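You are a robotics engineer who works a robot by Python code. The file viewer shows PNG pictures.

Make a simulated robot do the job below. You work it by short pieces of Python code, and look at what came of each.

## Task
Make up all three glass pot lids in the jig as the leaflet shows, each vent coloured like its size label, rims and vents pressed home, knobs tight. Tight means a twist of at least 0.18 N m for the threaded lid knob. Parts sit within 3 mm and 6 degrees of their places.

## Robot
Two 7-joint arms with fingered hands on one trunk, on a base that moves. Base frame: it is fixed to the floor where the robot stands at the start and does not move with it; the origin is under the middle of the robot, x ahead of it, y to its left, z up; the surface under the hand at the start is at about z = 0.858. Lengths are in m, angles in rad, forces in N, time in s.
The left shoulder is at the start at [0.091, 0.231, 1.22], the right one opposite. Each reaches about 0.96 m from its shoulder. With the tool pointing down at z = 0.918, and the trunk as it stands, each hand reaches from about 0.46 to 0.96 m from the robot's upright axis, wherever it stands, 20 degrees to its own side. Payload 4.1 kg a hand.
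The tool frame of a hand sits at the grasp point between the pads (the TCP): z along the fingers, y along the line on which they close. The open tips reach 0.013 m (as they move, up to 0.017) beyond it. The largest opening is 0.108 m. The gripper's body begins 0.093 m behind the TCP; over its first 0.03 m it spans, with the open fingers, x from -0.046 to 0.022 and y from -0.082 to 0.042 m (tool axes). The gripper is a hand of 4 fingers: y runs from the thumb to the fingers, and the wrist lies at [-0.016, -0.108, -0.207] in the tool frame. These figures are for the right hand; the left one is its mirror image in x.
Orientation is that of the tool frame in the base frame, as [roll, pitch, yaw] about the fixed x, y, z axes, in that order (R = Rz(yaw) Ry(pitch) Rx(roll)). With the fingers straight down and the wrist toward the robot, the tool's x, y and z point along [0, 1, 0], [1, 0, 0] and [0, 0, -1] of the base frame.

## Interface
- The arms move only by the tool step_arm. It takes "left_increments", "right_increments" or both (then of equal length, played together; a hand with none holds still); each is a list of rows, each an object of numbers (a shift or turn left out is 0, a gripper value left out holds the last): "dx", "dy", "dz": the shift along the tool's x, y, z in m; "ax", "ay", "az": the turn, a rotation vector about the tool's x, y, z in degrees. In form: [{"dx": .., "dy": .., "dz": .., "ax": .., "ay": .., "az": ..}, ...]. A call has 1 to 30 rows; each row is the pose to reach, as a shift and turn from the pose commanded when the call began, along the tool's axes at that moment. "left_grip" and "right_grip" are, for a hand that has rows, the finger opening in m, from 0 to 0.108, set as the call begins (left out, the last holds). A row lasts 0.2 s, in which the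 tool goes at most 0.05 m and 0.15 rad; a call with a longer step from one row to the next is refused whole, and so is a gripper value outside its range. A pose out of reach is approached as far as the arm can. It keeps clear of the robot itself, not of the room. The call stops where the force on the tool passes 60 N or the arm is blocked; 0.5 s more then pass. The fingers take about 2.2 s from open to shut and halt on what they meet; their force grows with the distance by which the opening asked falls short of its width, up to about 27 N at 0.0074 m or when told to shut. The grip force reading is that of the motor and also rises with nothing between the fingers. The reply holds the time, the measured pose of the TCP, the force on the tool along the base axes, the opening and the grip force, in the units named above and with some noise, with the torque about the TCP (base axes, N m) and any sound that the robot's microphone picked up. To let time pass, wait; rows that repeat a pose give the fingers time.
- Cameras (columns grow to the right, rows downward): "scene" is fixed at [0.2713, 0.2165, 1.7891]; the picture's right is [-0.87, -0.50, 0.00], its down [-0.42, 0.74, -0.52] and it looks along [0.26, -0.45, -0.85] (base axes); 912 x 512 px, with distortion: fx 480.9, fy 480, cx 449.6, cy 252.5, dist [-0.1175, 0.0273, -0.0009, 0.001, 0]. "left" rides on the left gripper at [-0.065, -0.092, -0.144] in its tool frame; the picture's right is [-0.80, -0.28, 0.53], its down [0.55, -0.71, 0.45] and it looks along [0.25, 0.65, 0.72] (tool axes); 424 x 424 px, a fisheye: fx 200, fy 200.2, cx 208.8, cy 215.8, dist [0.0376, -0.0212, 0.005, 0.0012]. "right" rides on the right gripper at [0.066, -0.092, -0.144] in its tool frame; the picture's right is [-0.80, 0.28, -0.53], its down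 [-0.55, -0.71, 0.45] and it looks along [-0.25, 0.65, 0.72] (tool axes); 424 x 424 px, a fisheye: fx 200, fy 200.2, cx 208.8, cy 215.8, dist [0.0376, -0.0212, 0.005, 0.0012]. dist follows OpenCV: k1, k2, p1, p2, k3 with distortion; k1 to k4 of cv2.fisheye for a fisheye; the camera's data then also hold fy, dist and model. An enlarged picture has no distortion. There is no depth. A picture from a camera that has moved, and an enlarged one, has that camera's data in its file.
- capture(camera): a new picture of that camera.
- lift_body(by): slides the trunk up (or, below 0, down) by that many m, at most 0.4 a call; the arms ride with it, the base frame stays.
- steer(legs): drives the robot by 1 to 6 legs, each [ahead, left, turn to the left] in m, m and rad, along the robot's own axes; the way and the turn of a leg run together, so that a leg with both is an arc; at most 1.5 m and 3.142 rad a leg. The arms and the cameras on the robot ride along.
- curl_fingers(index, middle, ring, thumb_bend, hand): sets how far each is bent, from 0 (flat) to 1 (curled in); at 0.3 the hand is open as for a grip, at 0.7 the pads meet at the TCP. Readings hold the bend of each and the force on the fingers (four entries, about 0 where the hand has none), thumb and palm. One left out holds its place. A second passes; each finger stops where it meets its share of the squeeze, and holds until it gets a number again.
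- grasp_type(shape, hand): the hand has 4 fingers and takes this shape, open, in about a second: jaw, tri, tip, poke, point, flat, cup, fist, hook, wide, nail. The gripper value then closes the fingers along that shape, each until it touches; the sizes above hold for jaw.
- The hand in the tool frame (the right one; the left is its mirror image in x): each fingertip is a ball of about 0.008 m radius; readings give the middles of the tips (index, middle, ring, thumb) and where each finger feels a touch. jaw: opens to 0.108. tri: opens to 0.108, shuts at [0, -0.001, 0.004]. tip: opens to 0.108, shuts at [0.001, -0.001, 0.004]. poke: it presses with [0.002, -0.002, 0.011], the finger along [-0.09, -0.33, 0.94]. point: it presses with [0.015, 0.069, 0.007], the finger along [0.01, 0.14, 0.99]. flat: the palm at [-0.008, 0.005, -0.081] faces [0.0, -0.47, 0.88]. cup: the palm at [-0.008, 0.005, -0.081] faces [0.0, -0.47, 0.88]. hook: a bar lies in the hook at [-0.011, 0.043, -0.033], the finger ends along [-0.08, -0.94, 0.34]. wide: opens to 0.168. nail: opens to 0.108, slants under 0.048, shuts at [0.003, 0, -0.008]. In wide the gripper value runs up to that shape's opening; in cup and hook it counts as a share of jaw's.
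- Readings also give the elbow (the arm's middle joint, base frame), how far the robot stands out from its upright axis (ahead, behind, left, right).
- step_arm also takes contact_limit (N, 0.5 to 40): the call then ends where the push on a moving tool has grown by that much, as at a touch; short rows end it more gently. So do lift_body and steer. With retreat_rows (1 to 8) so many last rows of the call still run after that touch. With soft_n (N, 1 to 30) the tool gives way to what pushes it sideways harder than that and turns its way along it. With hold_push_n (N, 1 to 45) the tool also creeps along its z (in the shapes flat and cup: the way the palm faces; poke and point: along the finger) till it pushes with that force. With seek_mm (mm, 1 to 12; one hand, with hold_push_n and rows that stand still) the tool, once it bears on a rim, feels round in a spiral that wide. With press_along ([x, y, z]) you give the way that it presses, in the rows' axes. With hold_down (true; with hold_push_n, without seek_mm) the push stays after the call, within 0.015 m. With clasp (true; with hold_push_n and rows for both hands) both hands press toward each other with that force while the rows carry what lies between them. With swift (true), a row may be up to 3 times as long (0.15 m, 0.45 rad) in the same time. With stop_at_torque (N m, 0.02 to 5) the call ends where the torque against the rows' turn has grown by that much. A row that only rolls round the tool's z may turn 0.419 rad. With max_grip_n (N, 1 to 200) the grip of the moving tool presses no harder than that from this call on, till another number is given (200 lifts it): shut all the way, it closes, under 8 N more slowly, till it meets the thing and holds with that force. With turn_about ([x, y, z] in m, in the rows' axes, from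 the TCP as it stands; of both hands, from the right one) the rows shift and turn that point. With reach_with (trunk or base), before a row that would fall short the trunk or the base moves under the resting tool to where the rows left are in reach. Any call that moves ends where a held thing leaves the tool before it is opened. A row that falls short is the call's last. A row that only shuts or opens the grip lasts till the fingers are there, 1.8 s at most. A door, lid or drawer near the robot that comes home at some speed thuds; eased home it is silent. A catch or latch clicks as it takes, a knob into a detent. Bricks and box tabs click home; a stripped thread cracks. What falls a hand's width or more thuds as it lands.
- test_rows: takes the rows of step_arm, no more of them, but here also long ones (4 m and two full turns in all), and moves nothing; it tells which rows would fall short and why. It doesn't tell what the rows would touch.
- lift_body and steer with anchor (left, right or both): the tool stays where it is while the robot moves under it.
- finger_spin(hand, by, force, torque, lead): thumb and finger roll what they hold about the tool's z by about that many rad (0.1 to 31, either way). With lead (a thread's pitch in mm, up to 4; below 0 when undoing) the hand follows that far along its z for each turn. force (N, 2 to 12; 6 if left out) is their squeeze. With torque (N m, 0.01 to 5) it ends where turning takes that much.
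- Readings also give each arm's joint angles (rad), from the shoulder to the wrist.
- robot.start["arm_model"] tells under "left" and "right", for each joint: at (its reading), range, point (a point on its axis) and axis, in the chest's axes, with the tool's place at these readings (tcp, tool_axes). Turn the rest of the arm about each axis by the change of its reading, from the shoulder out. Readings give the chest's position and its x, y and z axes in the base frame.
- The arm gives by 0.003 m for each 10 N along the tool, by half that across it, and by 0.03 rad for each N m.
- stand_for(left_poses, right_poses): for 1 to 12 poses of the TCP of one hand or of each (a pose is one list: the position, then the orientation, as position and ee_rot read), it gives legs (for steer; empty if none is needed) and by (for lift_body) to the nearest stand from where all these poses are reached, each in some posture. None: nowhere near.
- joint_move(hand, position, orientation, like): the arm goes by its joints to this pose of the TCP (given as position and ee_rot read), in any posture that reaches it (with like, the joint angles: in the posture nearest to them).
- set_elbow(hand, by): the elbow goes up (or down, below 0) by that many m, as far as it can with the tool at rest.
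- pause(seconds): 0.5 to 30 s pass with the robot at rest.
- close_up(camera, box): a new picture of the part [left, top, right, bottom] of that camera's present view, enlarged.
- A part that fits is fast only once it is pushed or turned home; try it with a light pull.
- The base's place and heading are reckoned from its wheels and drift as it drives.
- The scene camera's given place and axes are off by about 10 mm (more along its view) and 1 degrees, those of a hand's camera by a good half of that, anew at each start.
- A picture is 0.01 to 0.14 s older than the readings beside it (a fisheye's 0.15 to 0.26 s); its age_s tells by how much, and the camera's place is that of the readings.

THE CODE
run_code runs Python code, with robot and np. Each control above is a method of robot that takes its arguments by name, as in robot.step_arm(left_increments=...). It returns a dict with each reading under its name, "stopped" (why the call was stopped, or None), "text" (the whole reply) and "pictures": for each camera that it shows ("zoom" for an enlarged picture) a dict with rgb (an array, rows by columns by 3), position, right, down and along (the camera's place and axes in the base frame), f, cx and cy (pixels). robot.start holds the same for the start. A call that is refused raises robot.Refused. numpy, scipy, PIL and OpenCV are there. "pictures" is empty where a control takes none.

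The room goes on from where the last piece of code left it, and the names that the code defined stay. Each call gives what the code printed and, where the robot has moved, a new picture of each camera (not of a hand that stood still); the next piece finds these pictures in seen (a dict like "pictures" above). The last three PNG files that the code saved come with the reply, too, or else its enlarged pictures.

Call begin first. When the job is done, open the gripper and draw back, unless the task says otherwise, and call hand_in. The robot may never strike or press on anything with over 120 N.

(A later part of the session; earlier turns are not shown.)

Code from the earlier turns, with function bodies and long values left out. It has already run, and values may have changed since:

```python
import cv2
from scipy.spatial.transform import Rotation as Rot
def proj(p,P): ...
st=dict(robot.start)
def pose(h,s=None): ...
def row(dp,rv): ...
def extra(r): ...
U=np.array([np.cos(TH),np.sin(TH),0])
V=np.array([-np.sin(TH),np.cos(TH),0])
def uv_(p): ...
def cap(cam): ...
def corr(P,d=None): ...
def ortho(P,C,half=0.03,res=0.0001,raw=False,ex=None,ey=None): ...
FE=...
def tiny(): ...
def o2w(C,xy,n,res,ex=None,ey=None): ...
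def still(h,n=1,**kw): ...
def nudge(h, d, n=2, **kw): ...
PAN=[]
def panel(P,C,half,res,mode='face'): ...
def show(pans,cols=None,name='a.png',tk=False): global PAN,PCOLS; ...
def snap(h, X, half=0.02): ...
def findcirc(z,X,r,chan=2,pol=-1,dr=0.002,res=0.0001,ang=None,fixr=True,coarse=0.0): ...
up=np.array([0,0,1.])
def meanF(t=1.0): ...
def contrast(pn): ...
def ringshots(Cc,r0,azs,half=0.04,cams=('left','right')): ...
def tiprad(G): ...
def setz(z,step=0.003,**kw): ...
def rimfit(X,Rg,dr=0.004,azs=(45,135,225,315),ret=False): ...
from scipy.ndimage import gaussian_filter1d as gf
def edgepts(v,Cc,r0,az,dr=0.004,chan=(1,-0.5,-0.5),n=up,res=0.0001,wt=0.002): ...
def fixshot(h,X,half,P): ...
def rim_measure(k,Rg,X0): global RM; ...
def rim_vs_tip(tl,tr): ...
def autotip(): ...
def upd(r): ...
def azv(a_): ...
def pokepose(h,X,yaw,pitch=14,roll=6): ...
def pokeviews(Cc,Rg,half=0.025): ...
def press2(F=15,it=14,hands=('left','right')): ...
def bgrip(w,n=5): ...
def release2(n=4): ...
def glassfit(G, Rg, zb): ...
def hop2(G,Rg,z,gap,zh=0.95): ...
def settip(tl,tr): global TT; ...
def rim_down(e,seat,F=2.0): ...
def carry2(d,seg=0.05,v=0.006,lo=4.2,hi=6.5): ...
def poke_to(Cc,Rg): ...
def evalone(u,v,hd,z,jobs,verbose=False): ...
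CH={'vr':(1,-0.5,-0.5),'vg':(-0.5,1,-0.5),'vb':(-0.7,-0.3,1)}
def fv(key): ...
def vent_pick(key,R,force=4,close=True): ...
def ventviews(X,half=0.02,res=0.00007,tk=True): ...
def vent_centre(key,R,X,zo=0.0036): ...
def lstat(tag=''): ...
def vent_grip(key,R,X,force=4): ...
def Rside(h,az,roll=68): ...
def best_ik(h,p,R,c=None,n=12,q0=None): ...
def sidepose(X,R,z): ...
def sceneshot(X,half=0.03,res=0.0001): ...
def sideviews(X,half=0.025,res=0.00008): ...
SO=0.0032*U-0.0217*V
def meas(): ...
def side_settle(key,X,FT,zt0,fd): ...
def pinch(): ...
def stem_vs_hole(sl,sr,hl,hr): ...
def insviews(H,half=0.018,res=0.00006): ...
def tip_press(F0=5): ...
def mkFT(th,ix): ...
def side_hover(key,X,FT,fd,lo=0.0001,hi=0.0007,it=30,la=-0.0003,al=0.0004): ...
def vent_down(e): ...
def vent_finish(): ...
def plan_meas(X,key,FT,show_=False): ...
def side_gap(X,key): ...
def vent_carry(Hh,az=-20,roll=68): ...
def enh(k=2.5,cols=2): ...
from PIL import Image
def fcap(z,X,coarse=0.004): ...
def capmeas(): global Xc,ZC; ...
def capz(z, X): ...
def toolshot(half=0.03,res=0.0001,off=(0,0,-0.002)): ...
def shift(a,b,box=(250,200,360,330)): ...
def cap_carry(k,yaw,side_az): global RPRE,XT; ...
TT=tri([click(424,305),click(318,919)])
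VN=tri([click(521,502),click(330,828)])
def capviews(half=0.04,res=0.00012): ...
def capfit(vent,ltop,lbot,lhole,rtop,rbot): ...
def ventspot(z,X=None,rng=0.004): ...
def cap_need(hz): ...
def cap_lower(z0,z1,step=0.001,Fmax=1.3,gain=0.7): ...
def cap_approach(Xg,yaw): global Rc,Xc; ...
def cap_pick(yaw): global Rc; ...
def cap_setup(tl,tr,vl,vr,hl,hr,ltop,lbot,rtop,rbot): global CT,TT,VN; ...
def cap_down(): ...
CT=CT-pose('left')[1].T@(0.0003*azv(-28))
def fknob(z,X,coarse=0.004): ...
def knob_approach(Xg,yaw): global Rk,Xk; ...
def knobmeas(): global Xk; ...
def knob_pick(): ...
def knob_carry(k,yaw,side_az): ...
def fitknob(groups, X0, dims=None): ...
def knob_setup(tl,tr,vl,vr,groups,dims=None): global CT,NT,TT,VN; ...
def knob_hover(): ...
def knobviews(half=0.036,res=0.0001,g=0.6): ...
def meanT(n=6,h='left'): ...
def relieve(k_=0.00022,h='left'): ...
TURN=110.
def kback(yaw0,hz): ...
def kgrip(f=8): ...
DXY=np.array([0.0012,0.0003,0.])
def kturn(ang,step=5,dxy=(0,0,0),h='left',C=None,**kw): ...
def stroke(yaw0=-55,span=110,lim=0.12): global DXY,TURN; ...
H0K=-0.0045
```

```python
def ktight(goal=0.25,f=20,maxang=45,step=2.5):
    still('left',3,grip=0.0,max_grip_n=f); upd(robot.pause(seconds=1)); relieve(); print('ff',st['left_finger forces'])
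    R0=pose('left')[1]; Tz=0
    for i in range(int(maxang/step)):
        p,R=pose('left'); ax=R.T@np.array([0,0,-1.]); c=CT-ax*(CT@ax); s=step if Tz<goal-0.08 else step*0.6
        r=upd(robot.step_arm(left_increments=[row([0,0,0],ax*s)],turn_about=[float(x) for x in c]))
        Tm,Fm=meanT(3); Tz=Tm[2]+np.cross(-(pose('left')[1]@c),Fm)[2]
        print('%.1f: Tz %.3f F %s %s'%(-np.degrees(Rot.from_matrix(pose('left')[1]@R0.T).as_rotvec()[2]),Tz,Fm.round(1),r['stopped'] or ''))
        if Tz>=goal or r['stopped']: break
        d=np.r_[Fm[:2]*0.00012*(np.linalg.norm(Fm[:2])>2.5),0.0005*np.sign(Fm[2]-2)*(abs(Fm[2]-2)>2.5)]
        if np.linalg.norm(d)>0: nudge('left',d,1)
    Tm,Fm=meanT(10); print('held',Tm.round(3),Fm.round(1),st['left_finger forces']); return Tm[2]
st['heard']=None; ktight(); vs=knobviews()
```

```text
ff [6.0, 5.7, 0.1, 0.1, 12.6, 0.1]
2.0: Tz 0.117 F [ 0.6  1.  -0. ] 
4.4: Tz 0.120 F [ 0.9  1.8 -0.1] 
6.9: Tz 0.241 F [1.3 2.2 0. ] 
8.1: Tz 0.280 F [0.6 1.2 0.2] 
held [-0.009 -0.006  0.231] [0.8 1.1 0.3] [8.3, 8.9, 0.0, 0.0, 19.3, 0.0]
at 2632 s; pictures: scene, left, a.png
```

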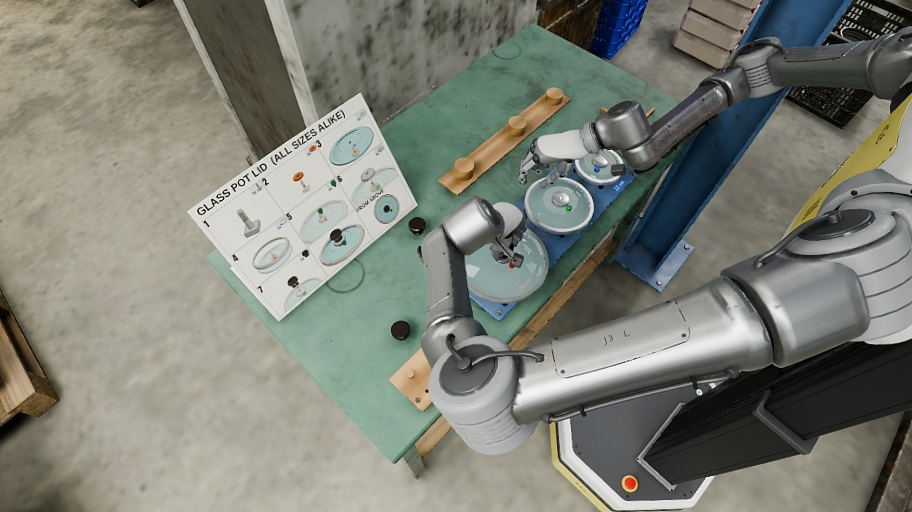

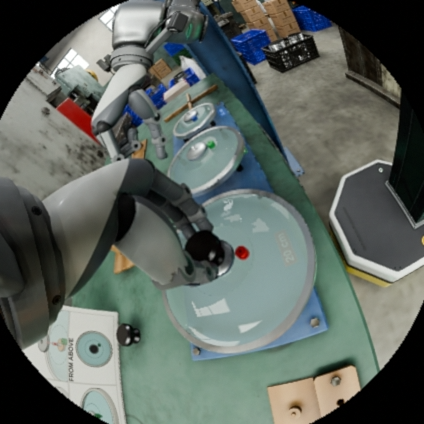

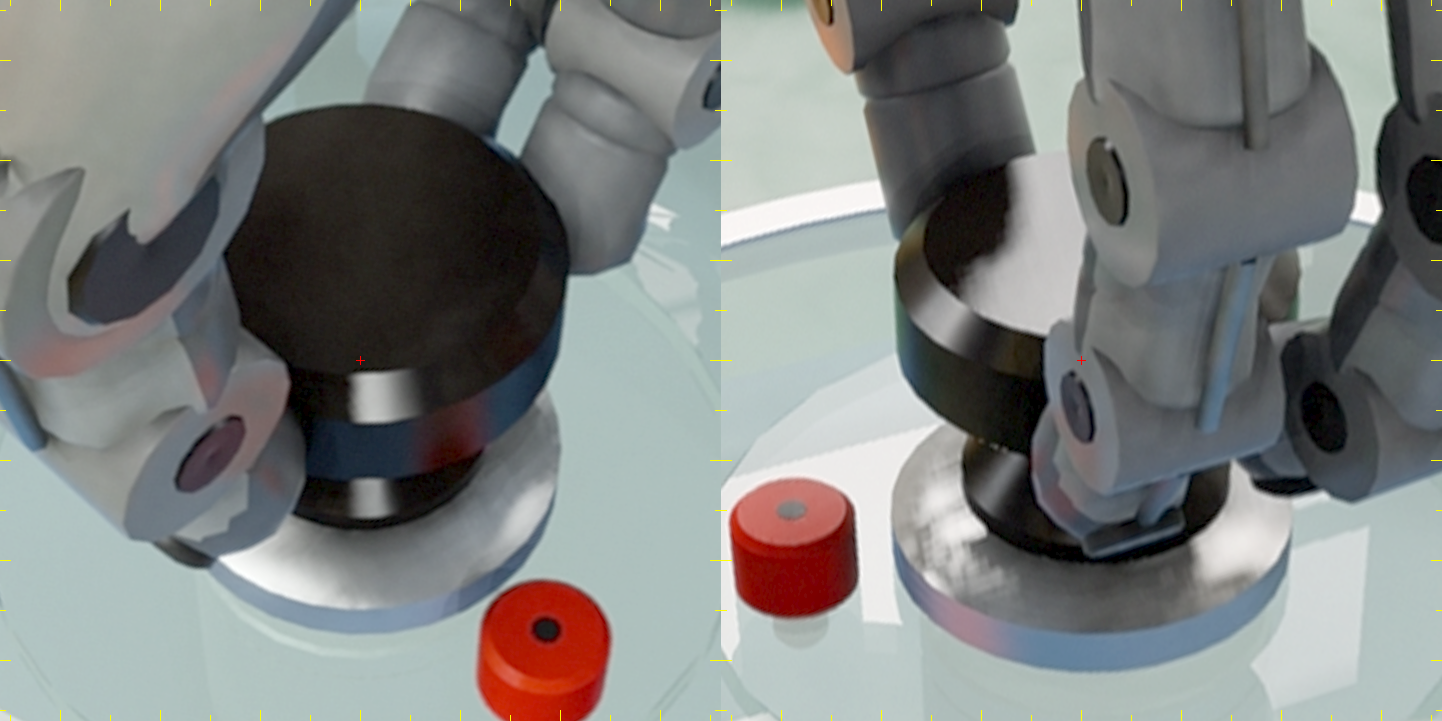

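```python
def vent_az(h='right'):
    z=snap(h,TT-0.007*up,0.05); res=0.0002; X=np.r_[TT[:2],VN[2]]; im=ortho(z,X,0.045,res).astype(np.float32)
    s=(im@np.array(CH[KEY],np.float32))/(im.sum(2)+30); n=im.shape[0]; yy,xx=np.mgrid[:n,:n]; rr=np.hypot(xx-(n-1)/2,yy-(n-1)/2)*res
    m=((s>0.5*np.percentile(s[(rr>0.022)],99.5))&(rr>0.0215)).astype(np.uint8); k_,lab,stt,cen=cv2.connectedComponentsWithStats(m); i=1+stt[1:,4].argmax()
    Y=o2w(X,cen[i],n,res)-X; return np.degrees(np.arctan2(Y@V,Y@U))%360
KEY='vr'; print(CH)
def ktight2(goal=0.36,maxn=14,step=1.5):
    R0=pose('left')[1]; print('az',round(vent_az(),1))
    for i in range(maxn):
        p,R=pose('left'); ax=R.T@np.array([0,0,-1.]); c=CT-ax*(CT@ax)
        r=upd(robot.step_arm(left_increments=[row([0,0,0],ax*step)],turn_about=[float(x) for x in c]))
        Tm,Fm=meanT(3); Tz=Tm[2]+np.cross(-(pose('left')[1]@c),Fm)[2]
        print('%.1f: Tz %.3f F %s az %.1f %s'%(-np.degrees(Rot.from_matrix(pose('left')[1]@R0.T).as_rotvec()[2]),Tz,Fm.round(1),vent_az(),r['stopped'] or ''),st['left_finger forces'])
        if Tz>=goal or r['stopped'] or st['heard']: break
        d=np.r_[Fm[:2]*0.00012*(np.linalg.norm(Fm[:2])>2.5),0.0005*np.sign(Fm[2]-2)*(abs(Fm[2]-2)>2.5)]
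        if np.linalg.norm(d)>0: nudge('left',d,1)
    Tm,Fm=meanT(6); print('held',Tm.round(3),Fm.round(1),st['left_finger forces'],st['left_touch'])
ktight2(); vs=knobviews()
```

```text
{'vr': (1, -0.5, -0.5), 'vg': (-0.5, 1, -0.5), 'vb': (-0.7, -0.3, 1)}
az 181.5
1.7: Tz 0.267 F [ 0.9  1.2 -0.1] az 181.4  [8.2, 9.4, 0.0, 0.0, 19.3, 0.1]
3.1: Tz 0.206 F [-2.6  2.3  0.1] az 180.2  [8.7, 8.4, 0.1, 0.0, 19.9, 0.1]
4.6: Tz 0.266 F [ 0.8  1.7 -0.1] az 179.2  [8.3, 8.7, 0.0, 0.0, 19.2, 0.1]
5.9: Tz 0.248 F [1.3 1.1 0.3] az 178.0  [8.1, 9.4, 0.0, 0.0, 18.5, 0.0]
7.5: Tz 0.262 F [0.9 1.9 0.6] az 178.0  [7.9, 9.3, 0.0, 0.0, 18.9, 0.0]
9.1: Tz 0.283 F [1.4 2.  0.3] az 176.8  [7.3, 9.1, 0.1, 0.1, 18.9, 0.1]
10.8: Tz 0.320 F [ 2.5 -0.3  0.1] az 176.2  [7.3, 10.0, 0.0, 0.0, 17.9, 0.0]
12.2: Tz 0.266 F [1.8 0.7 0.2] az 175.5  [7.2, 9.2, 0.0, 0.1, 17.9, 0.0]
13.5: Tz 0.277 F [ 1.2  1.2 -0. ] az 175.1  [6.8, 9.4, 0.1, 0.0, 18.3, 0.0]
15.2: Tz 0.300 F [ 2.7 -0.2  0. ] az 174.8  [7.4, 10.1, 0.0, 0.0, 18.1, 0.0]
16.7: Tz 0.313 F [0.5 0.8 0.1] az 174.8  [7.4, 9.6, 0.1, 0.1, 18.4, 0.0]
18.0: Tz 0.273 F [-0.9  3.8  0.2] az 174.4  [6.5, 8.3, 0.0, 0.0, 19.5, 0.0]
19.7: Tz 0.312 F [1.1 1.7 0. ] az 172.9  [6.8, 9.5, 0.0, 0.0, 18.7, 0.1]
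20.9: Tz 0.318 F [ 1.3  1.8 -0.1] az 172.9  [6.9, 9.5, 0.0, 0.0, 18.7, 0.0]
held [-0.003 -0.015  0.26 ] [0.9 1.8 0.1] [6.8, 9.3, 0.0, 0.0, 18.4, 0.1] [[-0.0078, 0.0157, 0.0034], [0.0076, 0.018, 0.0042], None, [0.0031, -0.0211, 0.0016]]
at 2678 s; pictures: scene, left, a.png
```

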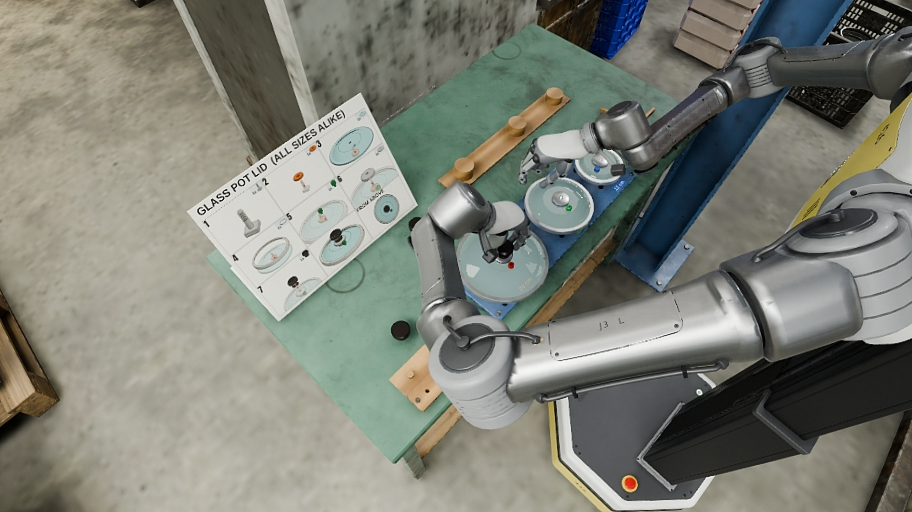

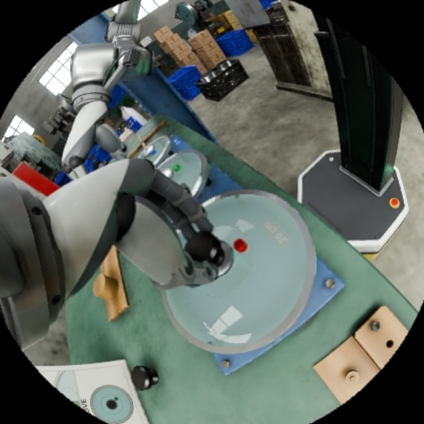

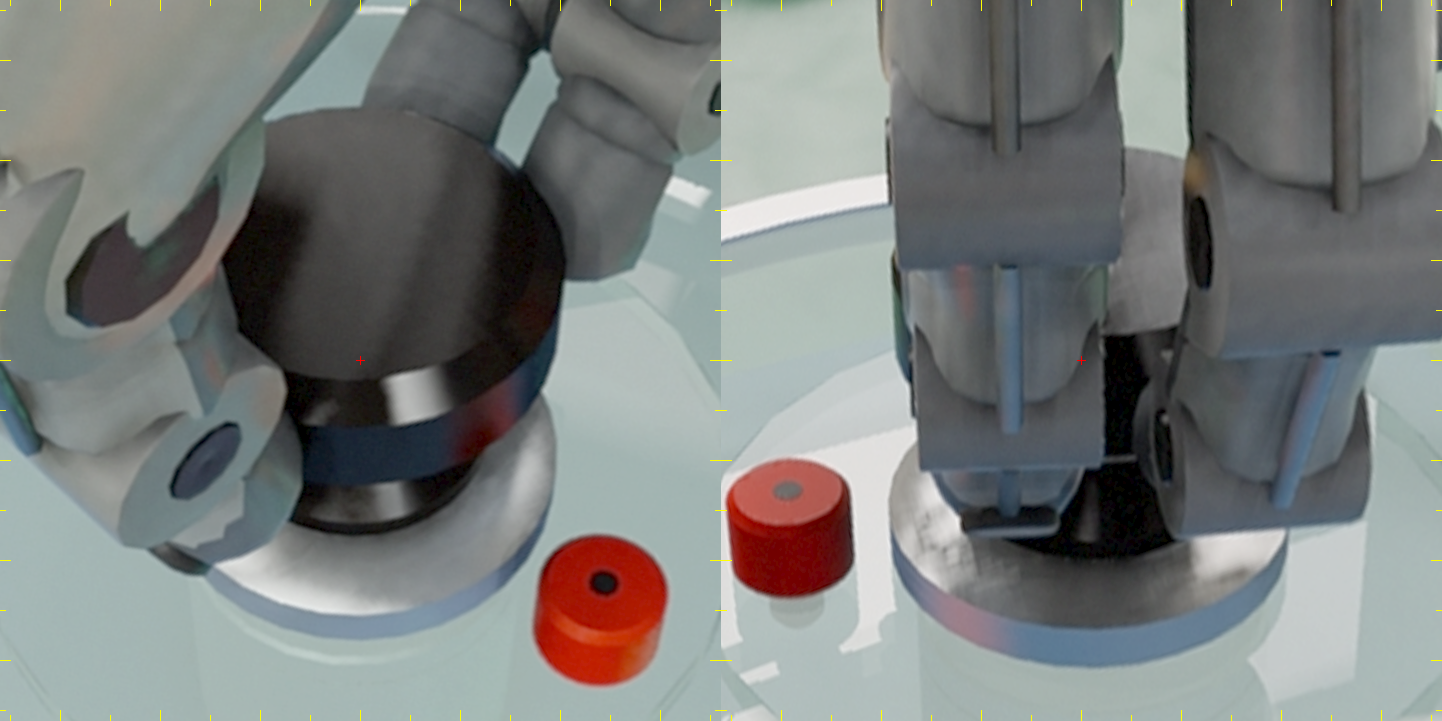

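```python
still('left',1,grip=0.050); upd(robot.pause(seconds=0.5)); print('az free',vent_az()); a=knobviews(); A=list(PAN)
kback(-55,-0.0085); print('az',vent_az()); a=knobviews(); B=list(PAN)
still('left',4,grip=0.0,max_grip_n=27); upd(robot.pause(seconds=2.5)); relieve(); still('left',4,hold_push_n=6); print(st['left_finger forces'],st['left_touch'],meanT(4))
ktight2(0.38,8,2.0); vs=knobviews(); show(B+list(PAN),2,tk=True)
```

```text
az free 173.20717610686577
az 176.17646011354734
[12.3, 11.6, 0.1, 0.0, 26.8, 0.1] [[-0.009, 0.0208, 0.0038], [0.007, 0.0187, 0.0037], None, [0.0012, -0.0165, 0.0025]] (array([-0.0125, -0.025 ,  0.15  ]), array([0.1425, 2.085 , 6.4975]))
az 179.0
1.9: Tz 0.256 F [-1.3  1.3  4.3] az 178.5  [13.6, 12.3, 0.0, 0.1, 26.4, 0.0]
4.5: Tz 0.045 F [-0.3  1.   4.8] az 177.0  [13.6, 13.0, 0.1, 0.1, 26.5, 0.0]
6.0: Tz 0.133 F [-0.1  1.   4.6] az 177.2  [13.7, 13.3, 0.0, 0.0, 26.2, 0.0]
8.1: Tz 0.188 F [-0.5  0.3  2.5] az 176.3  [12.9, 13.7, 0.1, 0.0, 25.4, 0.0]
10.4: Tz 0.242 F [ 2.4 -1.6  2.6] az 175.1  [13.4, 13.0, 0.0, 0.0, 24.1, 0.0]
12.1: Tz 0.217 F [2.9 1.5 3.2] az 174.5  [13.6, 13.1, 0.1, 0.0, 25.9, 0.1]
14.2: Tz 0.255 F [ 3.2 -1.6  3.4] az 173.7  [14.4, 13.6, 0.0, 0.0, 24.6, 0.1]
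16.0: Tz 0.207 F [1.6 0.7 3.4] az 172.7  [13.8, 12.0, 0.0, 0.0, 24.8, 0.0]
held [-0.003 -0.028  0.17 ] [1.5 0.6 3.6] [13.2, 13.1, 0.0, 0.0, 24.8, 0.0] [[-0.0089, 0.0212, 0.0035], [0.0076, 0.0187, 0.0036], None, [0.0005, -0.017, 0.0022]]
at 2730 s; pictures: scene, left, a.png
```

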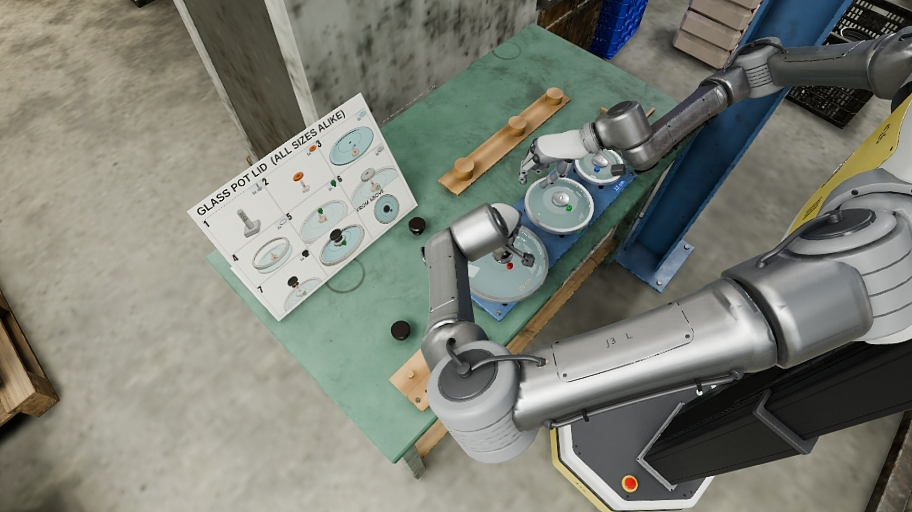

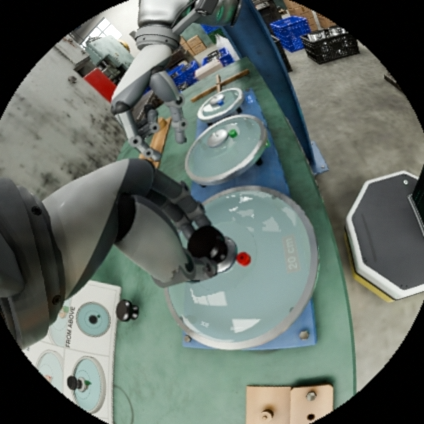

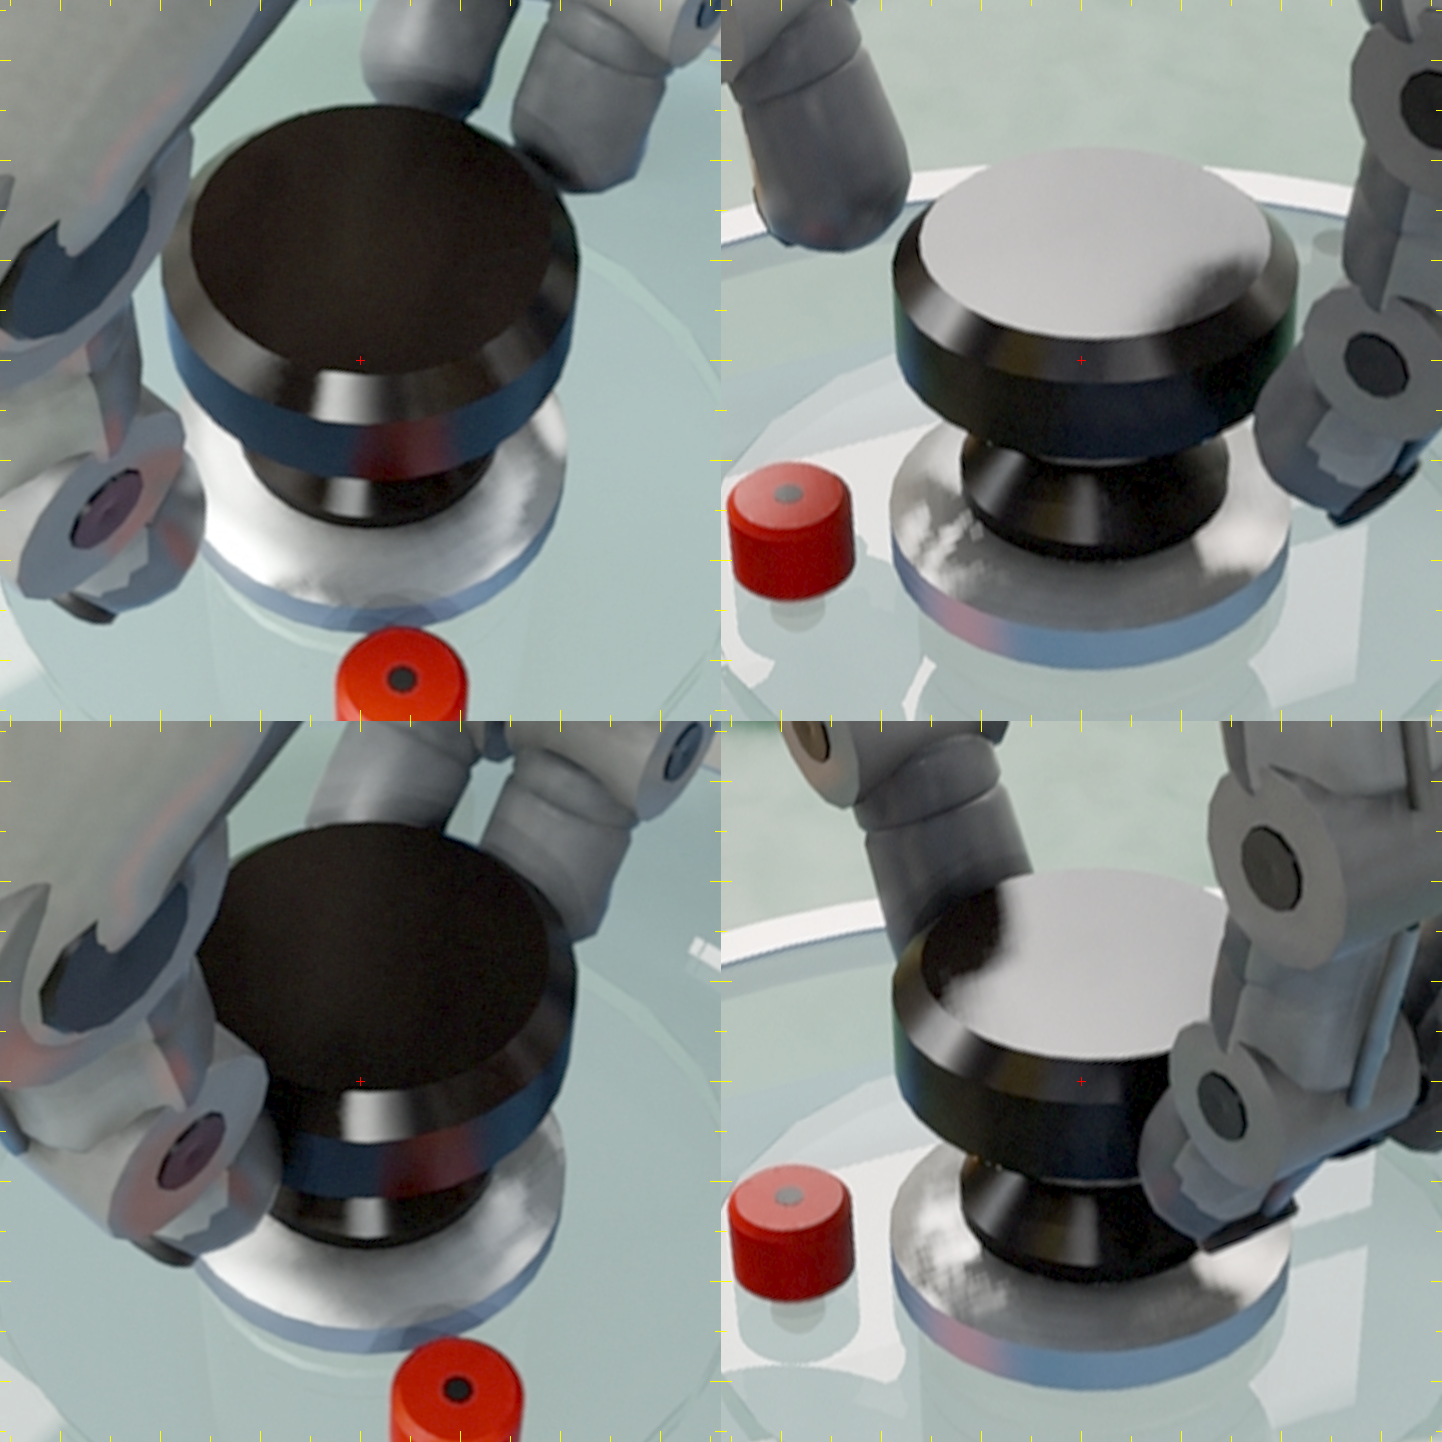

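```python
print(st['heard']); r=robot.pause(seconds=0.5); print(r['text'])
X=FE['P20']-0.005*up
ps=[panel(snap('right',X,0.05),X,0.04,0.0001)]
P=cap('scene'); ps.append(sceneshot(FE['P20']+SO,0.12,0.0003)); show(ps,2,tk=True)
```

```text
None
time_s: 2730.1
left_position: [0.4454, -0.2803, 0.9366]
left_ee_rot: [3.129, 0.0, 0.113]
left_ft_force: [0.8, 1.0, 3.7]
left_mean force: [1.76, 0.18, 3.61]
left_wrist_torque: [0.0, 0.01, 0.18]
left_gripper_width: 0.0298
left_gripper_force: 26.6
left_shape: tri
left_bend: [0.57, 0.59, 1.0, 0.59]
left_finger forces: [13.3, 13.0, 0.0, 0.1, 24.9, 0.0]
left_fingertips: [[-0.0092, 0.026, 0.0038], [0.0087, 0.0231, 0.0039], [0.0268, -0.0047, -0.0715], [0.0014, -0.0218, 0.0026]]
left_touch: [[-0.009, 0.0207, 0.0038], [0.007, 0.0185, 0.0045], -, [0.0013, -0.0173, 0.0029]]
left_joint angles: [0.649, 1.079, -1.175, 1.625, -1.454, 0.567, 2.304]
left_elbow: [0.3003, 0.1013, 1.273]
right_position: [0.4578, -0.4529, 0.9639]
right_ee_rot: [2.881, 0.003, 2.048]
right_ft_force: [0.3, 0.4, 0.8]
right_mean force: [-0.02, -0.05, 0.32]
right_wrist_torque: [0.01, 0.01, -0.01]
right_gripper_width: 0.0303
right_gripper_force: 0.1
right_shape: tip
right_bend: [0.58, 0.93, 0.95, 0.6]
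right_finger forces: [0.1, 0.0, 0.0, 0.1, 0.0, 0.0]
right_fingertips: [[0.0012, 0.0225, 0.0038], [-0.0091, -0.0042, -0.0505], [-0.0274, -0.0081, -0.059], [-0.0006, -0.0236, 0.0036]]
right_joint angles: [0.75, 0.562, -1.395, 1.801, 0.031, -0.757, 1.091]
right_elbow: [0.1244, -0.8083, 1.179]
trunk travel left (down, up): [-0.919, 0.021]
robot x, y, heading: [-0.1047, -0.3448, -0.274]
stands out: [0.619, 0.289, 0.615, 0.446]
chest position: [-0.1001, -0.3457, 1.4123]
chest axes: [[0.9621, -0.2726, -0.0037], [0.2726, 0.9621, -0.001], [0.0038, -0.0001, 1.0]]
at 2731 s; pictures: scene, a.png
```

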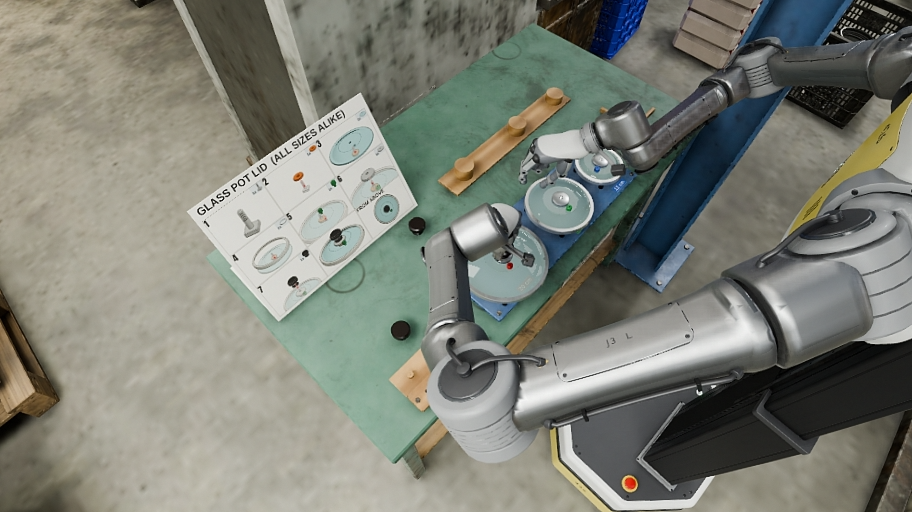

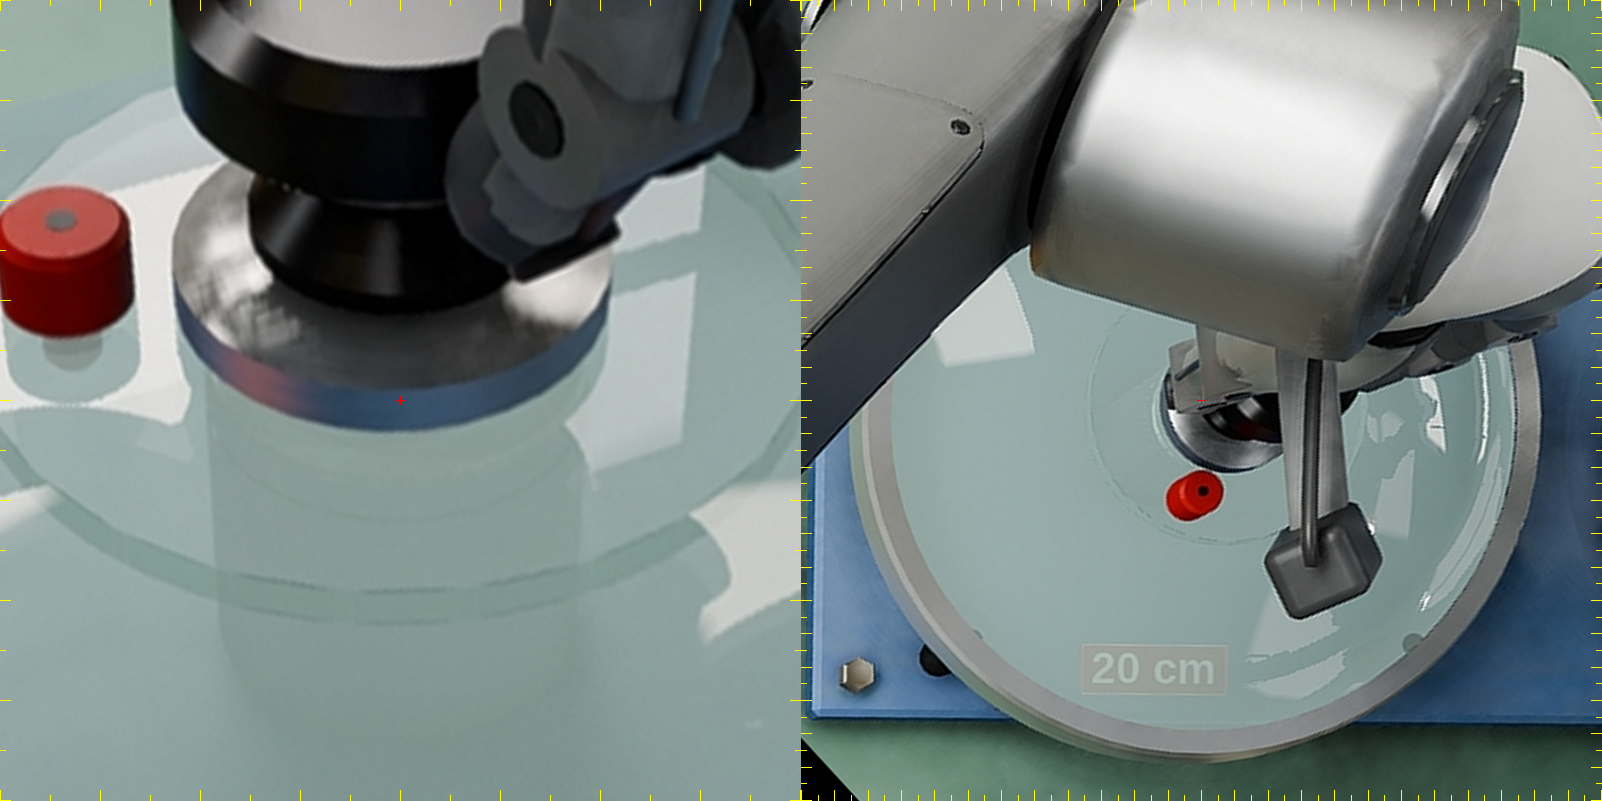

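```python
def radial(z,X,r,a0,a1,pol,dr=0.0012,chan=(0.33,0.33,0.33)):
    Q=corr(z); a=np.radians(np.arange(a0,a1,0.5)); rr=r+np.arange(-dr,dr,0.00003)
    D=np.cos(a)[:,None]*U+np.sin(a)[:,None]*V; P=X+D[:,None,:]*rr[None,:,None]
    m=proj(Q,P.reshape(-1,3)).reshape(len(a),len(rr),2).astype(np.float32)
    im=cv2.remap(z['rgb'].astype(np.float32),m[...,0],m[...,1],cv2.INTER_CUBIC)@np.array(chan,np.float32)
    g=pol*gf(im,4,axis=1,order=1); i=g.argmax(1); out=[]
    for j,ii in enumerate(i):
        lo,hi=max(0,ii-10),min(len(rr),ii+11); w=np.maximum(g[j,lo:hi]-0.3*g[j,ii],0); out.append((w*rr[lo:hi]).sum()/max(w.sum(),1e-9))
    return a,np.array(out),g.max(1)
def phase(a,r,N):
    t=(a-a.mean())/(a.max()-a.min()); A=np.c_[np.vander(t,6),np.cos(N*a),np.sin(N*a)]; c=np.linalg.lstsq(A,r,rcond=None)[0]
    return np.hypot(c[-2],c[-1])*1000,np.degrees(np.arctan2(c[-1],c[-2]))/N,np.std(r-A@c)*1000
z=snap('right',TT,0.04); KT=np.r_[TT[:2],TT[2]-0.0083+0.0289]
Y,r_,q_=findcirc(z,KT,0.0169,[.33,.33,.33],-1,dr=0.002,fixr=True,coarse=0.003); print(uv_(Y),q_); KT=Y
a,r,g=radial(z,KT,0.0169,190,262,-1); print([(N,)+tuple(np.round(phase(a,r,N),3)) for N in (16,18,20,22,24,28,32,36,40,48)])
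CB=np.r_[TT[:2],TT[2]-0.0158]+(KT-np.r_[TT[:2],KT[2]])
a2,r2,g2=radial(z,CB,0.0209,195,300,1,dr=0.002); print([(N,)+tuple(np.round(phase(a2,r2,N),3)) for N in (16,18,20,22,24,28,32,36,40,48)])
im=np.full((400,900,3),255,np.uint8)
for aa,rr,y0 in ((a,r,100),(a2,r2,300)):
    t=aa-aa.mean(); rs_=rr-np.polyval(np.polyfit(t,rr,4),t)
    cv2.polylines(im,[np.c_[(np.degrees(aa)-185)*7,y0-rs_*1000*400].astype(np.int32)],False,(0,0,0))
Image.fromarray(im).save('a.png')
```

```text
[ 0.4954 -0.1749  0.9408] 0.38333333333333336
[(16, np.float64(0.064), np.float64(-10.945), np.float64(0.209)), (18, np.float64(0.076), np.float64(-7.26), np.float64(0.207)), (20, np.float64(0.067), np.float64(-4.394), np.float64(0.208)), (22, np.float64(0.077), np.float64(-2.796), np.float64(0.206)), (24, np.float64(0.085), np.float64(-1.12), np.float64(0.205)), (28, np.float64(0.109), np.float64(1.492), np.float64(0.199)), (32, np.float64(0.071), np.float64(3.621), np.float64(0.207)), (36, np.float64(0.105), np.float64(4.382), np.float64(0.2)), (40, np.float64(0.1), np.float64(-3.332), np.float64(0.201)), (48, np.float64(0.086), np.float64(-0.276), np.float64(0.204))]
[(16, np.float64(0.004), np.float64(10.667), np.float64(0.037)), (18, np.float64(0.001), np.float64(2.313), np.float64(0.038)), (20, np.float64(0.004), np.float64(-5.876), np.float64(0.037)), (22, np.float64(0.007), np.float64(1.501), np.float64(0.037)), (24, np.float64(0.004), np.float64(-7.492), np.float64(0.037)), (28, np.float64(0.013), np.float64(3.571), np.float64(0.036)), (32, np.float64(0.022), np.float64(-5.345), np.float64(0.034)), (36, np.float64(0.024), np.float64(2.935), np.float64(0.034)), (40, np.float64(0.006), np.float64(4.19), np.float64(0.037)), (48, np.float64(0.003), np.float64(0.937), np.float64(0.038))]
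at 2731 s; pictures: scene, a.png
```

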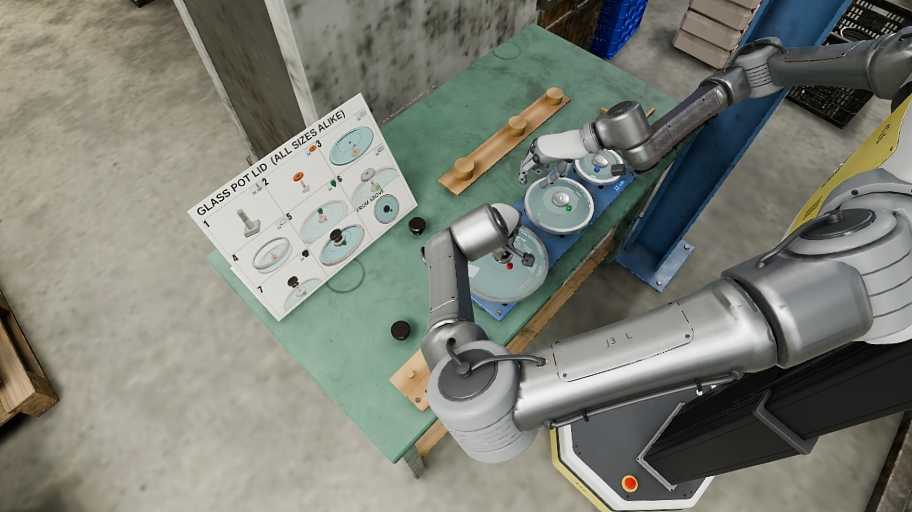

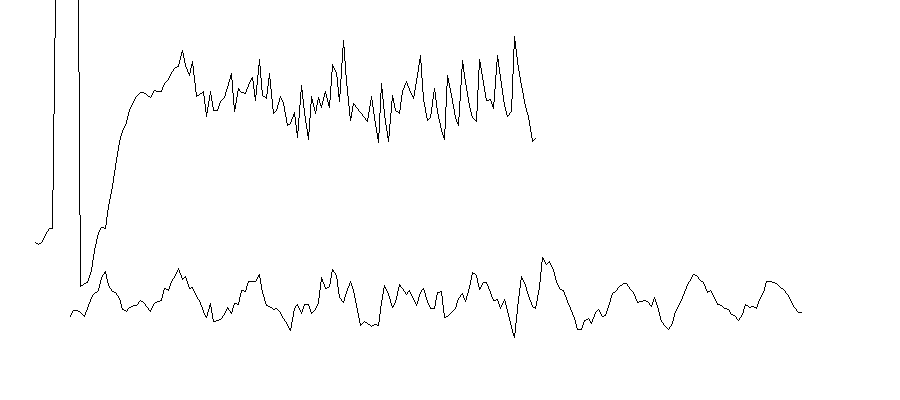

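```python
def vent_top(z,Xg):
    # centre of the vent's top face from its round coloured outline (far and side edges)
    w=Xg-z['position']; a=np.degrees(np.arctan2(-(w@U),-(w@V)))
    Y,r_,q_=findcirc(z,Xg,0.0062,list(CH[KEY]),-1,dr=0.001,res=0.00005,fixr=True,coarse=0.003,ang=(a-85,a+85)); return Y
class Track:
    def __init__(s,a0,a1,Xv):
        s.a0,s.a1=a0,a1; s.Xv=Xv; s.ph=None; s.cap=0
    def __call__(s):
        z=snap('right',TT-0.008*up,0.045); a,r,g=radial(z,CB,0.0209,s.a0,s.a1,1,dr=0.002)
        amp,ph,sd=phase(a,r,34)
        if s.ph is not None: s.cap+=(ph-s.ph+5.294)%10.588-5.294
        s.ph=ph; c=np.linalg.lstsq(np.c_[np.cos(a),np.sin(a)],r-0.0209,rcond=None)[0]
        s.Xv=vent_top(z,s.Xv); d=uv_(s.Xv-CB)[:2]-c
        return 'cap %.1f (%.3f) glass %.1f r%.1f'%(s.cap,amp,np.degrees(np.arctan2(d[1],d[0]))%360,np.linalg.norm(d)*1000)
TR=Track(195,300,np.r_[(TT+0.031*azv(166))[:2],VN[2]-0.0012]); print(TR()); print(TR()); print(TR())
def kstep(step,n,goal=0.36):
    R0=pose('left')[1]
    for i in range(n):
        p,R=pose('left'); ax=R.T@np.array([0,0,-1.]); c=CT-ax*(CT@ax)
        r=upd(robot.step_arm(left_increments=[row([0,0,0],ax*step)],turn_about=[float(x) for x in c])); T1=st['left_wrist_torque'][2]
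        Tm,Fm=meanT(3); Tz=Tm[2]+np.cross(-(pose('left')[1]@c),Fm)[2]
        print('%.1f: T1 %.2f Tz %.3f F %s %s %s'%(-np.degrees(Rot.from_matrix(pose('left')[1]@R0.T).as_rotvec()[2]),T1,Tz,Fm.round(1),TR(),r['stopped'] or ''))
        if abs(Tz)>=goal or r['stopped'] or st['heard']: break
        d=np.r_[Fm[:2]*0.00012*(np.linalg.norm(Fm[:2])>2.5),0.0005*np.sign(Fm[2]-2)*(abs(Fm[2]-2)>2.5)]
        if np.linalg.norm(d)>0: nudge('left',d,1)
kstep(-2,10); tiny()
```

```text
cap 0.0 (0.040) glass 167.0 r33.7
cap 0.0 (0.041) glass 168.3 r31.4
cap -0.0 (0.043) glass 166.6 r33.6
-1.5: T1 0.00 Tz 0.076 F [ 3.  -0.9  3.5] cap -0.1 (0.045) glass 167.1 r33.7 
-3.3: T1 -0.10 Tz -0.089 F [ 0.8 -2.   3. ] cap 0.5 (0.038) glass 168.6 r31.4 
-5.0: T1 -0.10 Tz -0.071 F [-0.2 -0.2  2.9] cap 1.1 (0.038) glass 169.8 r31.4 
-7.5: T1 -0.12 Tz -0.088 F [-0.7 -0.9  0.3] cap 4.0 (0.031) glass 172.0 r31.6 
-9.1: T1 -0.14 Tz -0.129 F [-0.7 -0.4  3. ] cap 4.9 (0.035) glass 173.2 r31.9 
-11.2: T1 -0.04 Tz -0.058 F [-0.3  0.8  2.8] cap 7.2 (0.035) glass 175.3 r31.9 
-13.5: T1 -0.14 Tz -0.082 F [-1.8  0.7  3.1] cap 8.1 (0.042) glass 175.7 r32.0 
-15.2: T1 -0.13 Tz -0.096 F [-1.9  0.2  3. ] cap 9.2 (0.038) glass 176.9 r32.1 
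-17.0: T1 -0.18 Tz -0.163 F [-1.9 -0.2  0.4] cap 9.9 (0.042) glass 177.8 r32.3 
-19.0: T1 -0.22 Tz -0.216 F [-2.9 -0.4  0.6] cap 10.3 (0.033) glass 177.6 r32.1
at 2761 s; pictures: scene, left, t.png
```

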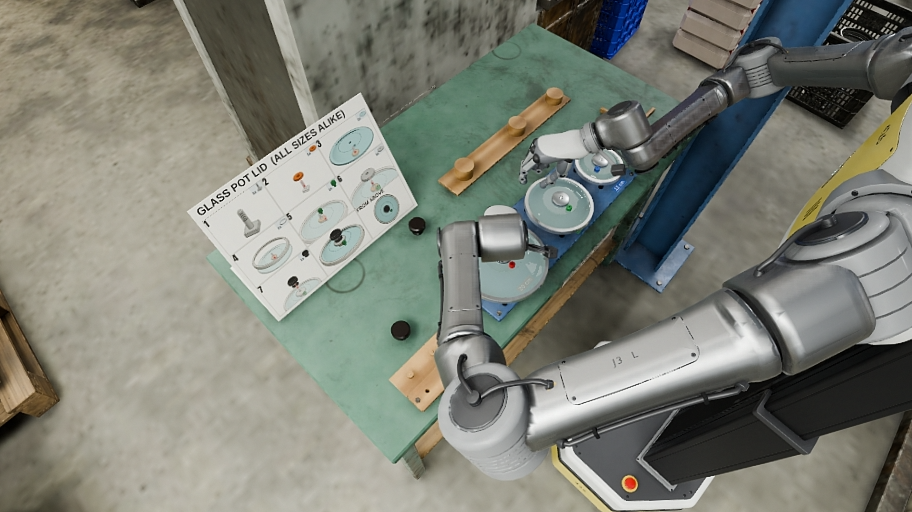

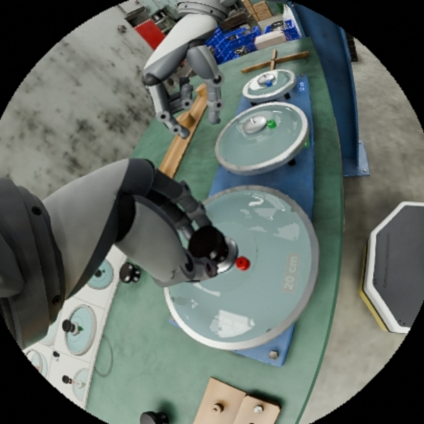

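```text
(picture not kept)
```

```python
kstep(2,20); tiny()
```

```text
1.4: T1 0.05 Tz 0.022 F [-4.6  1.9  3.3] cap 9.9 (0.029) glass 177.8 r32.2 
3.2: T1 0.16 Tz 0.074 F [-2.   0.2  5.2] cap 9.9 (0.035) glass 177.7 r32.3 
5.2: T1 0.07 Tz 0.020 F [-0.1  0.3  3.1] cap 7.3 (0.034) glass 175.2 r32.0 
7.1: T1 0.08 Tz 0.056 F [-0.1 -0.   2.8] cap 5.0 (0.041) glass 173.7 r31.7 
9.2: T1 0.09 Tz 0.061 F [ 1.5 -0.5  0.8] cap 4.0 (0.036) glass 172.4 r31.6 
11.1: T1 0.17 Tz 0.110 F [1.1 0.7 3.1] cap 3.3 (0.037) glass 171.5 r31.6 
13.3: T1 0.21 Tz 0.182 F [ 4.9 -0.2  0.5] cap 1.4 (0.034) glass 170.0 r31.6 
15.1: T1 0.14 Tz 0.090 F [ 3.6 -0.   1.1] cap -0.6 (0.027) glass 166.0 r33.5 
17.2: T1 0.15 Tz 0.092 F [ 2.9 -0.9  2.9] cap -1.3 (0.026) glass 166.7 r31.2 
19.4: T1 0.14 Tz 0.118 F [2.  0.9 1.2] cap -1.7 (0.036) glass 166.0 r31.1 
20.9: T1 0.21 Tz 0.244 F [1.7 1.  3.2] cap -2.5 (0.029) glass 164.4 r33.4 
22.9: T1 0.22 Tz 0.191 F [2.5 1.7 2.7] cap -3.6 (0.034) glass 163.3 r33.2 
24.8: T1 0.22 Tz 0.235 F [3.1 0.3 2.3] cap -5.6 (0.032) glass 162.7 r30.6 
26.8: T1 0.23 Tz 0.230 F [ 2.2 -0.4  3. ] cap -6.4 (0.033) glass 161.8 r32.6 
29.1: T1 0.23 Tz 0.234 F [ 1.3 -2.3  2.2] cap -7.7 (0.032) glass 160.3 r30.2 
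31.0: T1 0.24 Tz 0.191 F [ 4.3 -4.2 -0. ] cap -10.6 (0.020) glass 159.4 r30.1 
32.9: T1 0.22 Tz 0.249 F [ 1.  -2.1  2.6] cap -15.3 (0.149) glass 160.5 r30.1 
35.0: T1 0.27 Tz 0.269 F [ 2.5 -1.5  2.7] cap -17.2 (0.202) glass 159.4 r30.1 
36.9: T1 0.23 Tz 0.217 F [ 2.5 -0.6  0.7] cap -18.8 (0.176) glass 157.1 r29.9 
39.0: T1 0.22 Tz 0.168 F [ 3.4 -1.6  0.1] cap -19.0 (0.060) glass 155.6 r31.1
at 2825 s; pictures: scene, left, t.png
```

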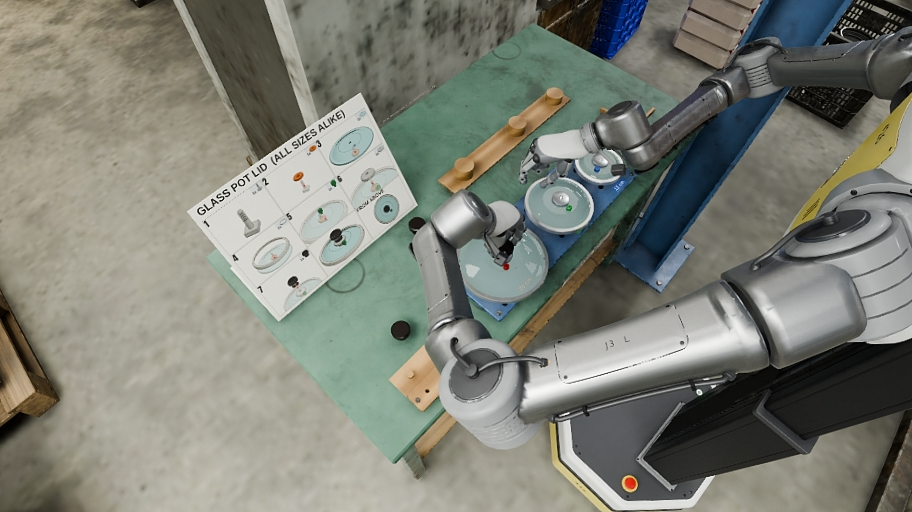

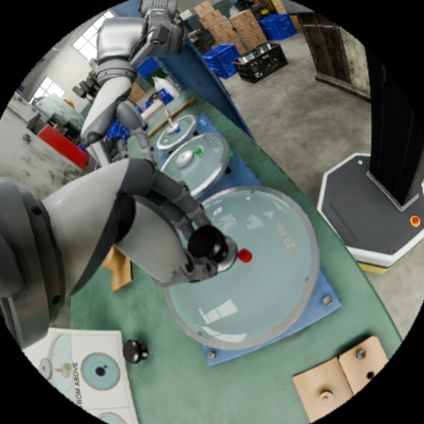

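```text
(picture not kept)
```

```python
def unload():
    for i in range(4):
        Tm,Fm=meanT(3)
        if abs(Tm[2])<0.05: break
        p,R=pose('left'); ax=R.T@np.array([0,0,-1.]); c=CT-ax*(CT@ax)
        upd(robot.step_arm(left_increments=[row(R.T@np.r_[Fm[:2]*0.00012,0],-ax*Tm[2]/0.1)],turn_about=[float(x) for x in c]))
    print('unloaded',Tm.round(3),Fm.round(1)); return Tm[2]
t0=unload(); print(TR())
r=kturn(30,1,DXY*30/110,stop_at_torque=0.35-t0); print(meanT(2),TR(),st['heard']); tiny()
```

```text
unloaded [-0.027 -0.013  0.057] [ 0.1 -0.1  3.4]
cap -23.3 (0.010) glass 155.5 r29.5
turned 15.0 F [0.1, -1.6, 1.0] T [-0.01, 0.03, 0.25] ff [15.0, 12.1, 0.1, 0.0, 24.6, 0.1] z 0.9362 | stopped in row 17 (left hand): the torque grew by the amount asked; the commanded pose is now the measured one
(array([-0.005,  0.005,  0.245]), array([-0.575, -0.735,  0.655])) cap -20.5 (0.013) glass 147.0 r28.6 None
at 2842 s; pictures: scene, left, t.png
```

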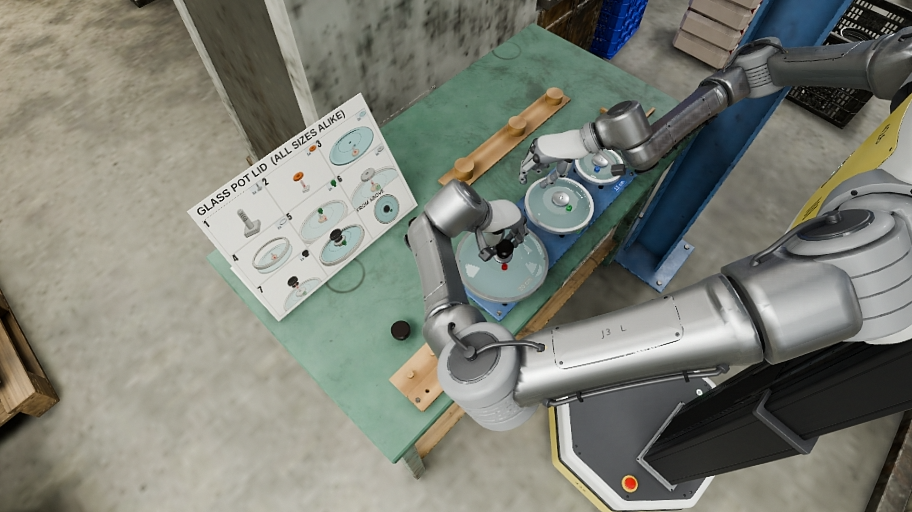

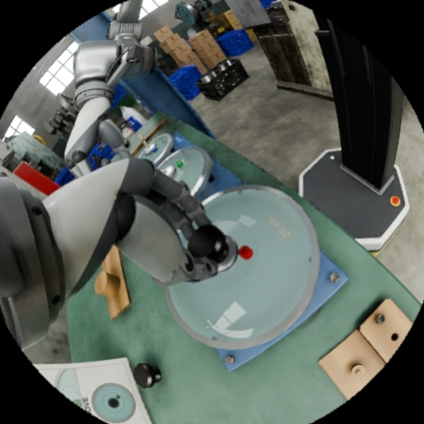

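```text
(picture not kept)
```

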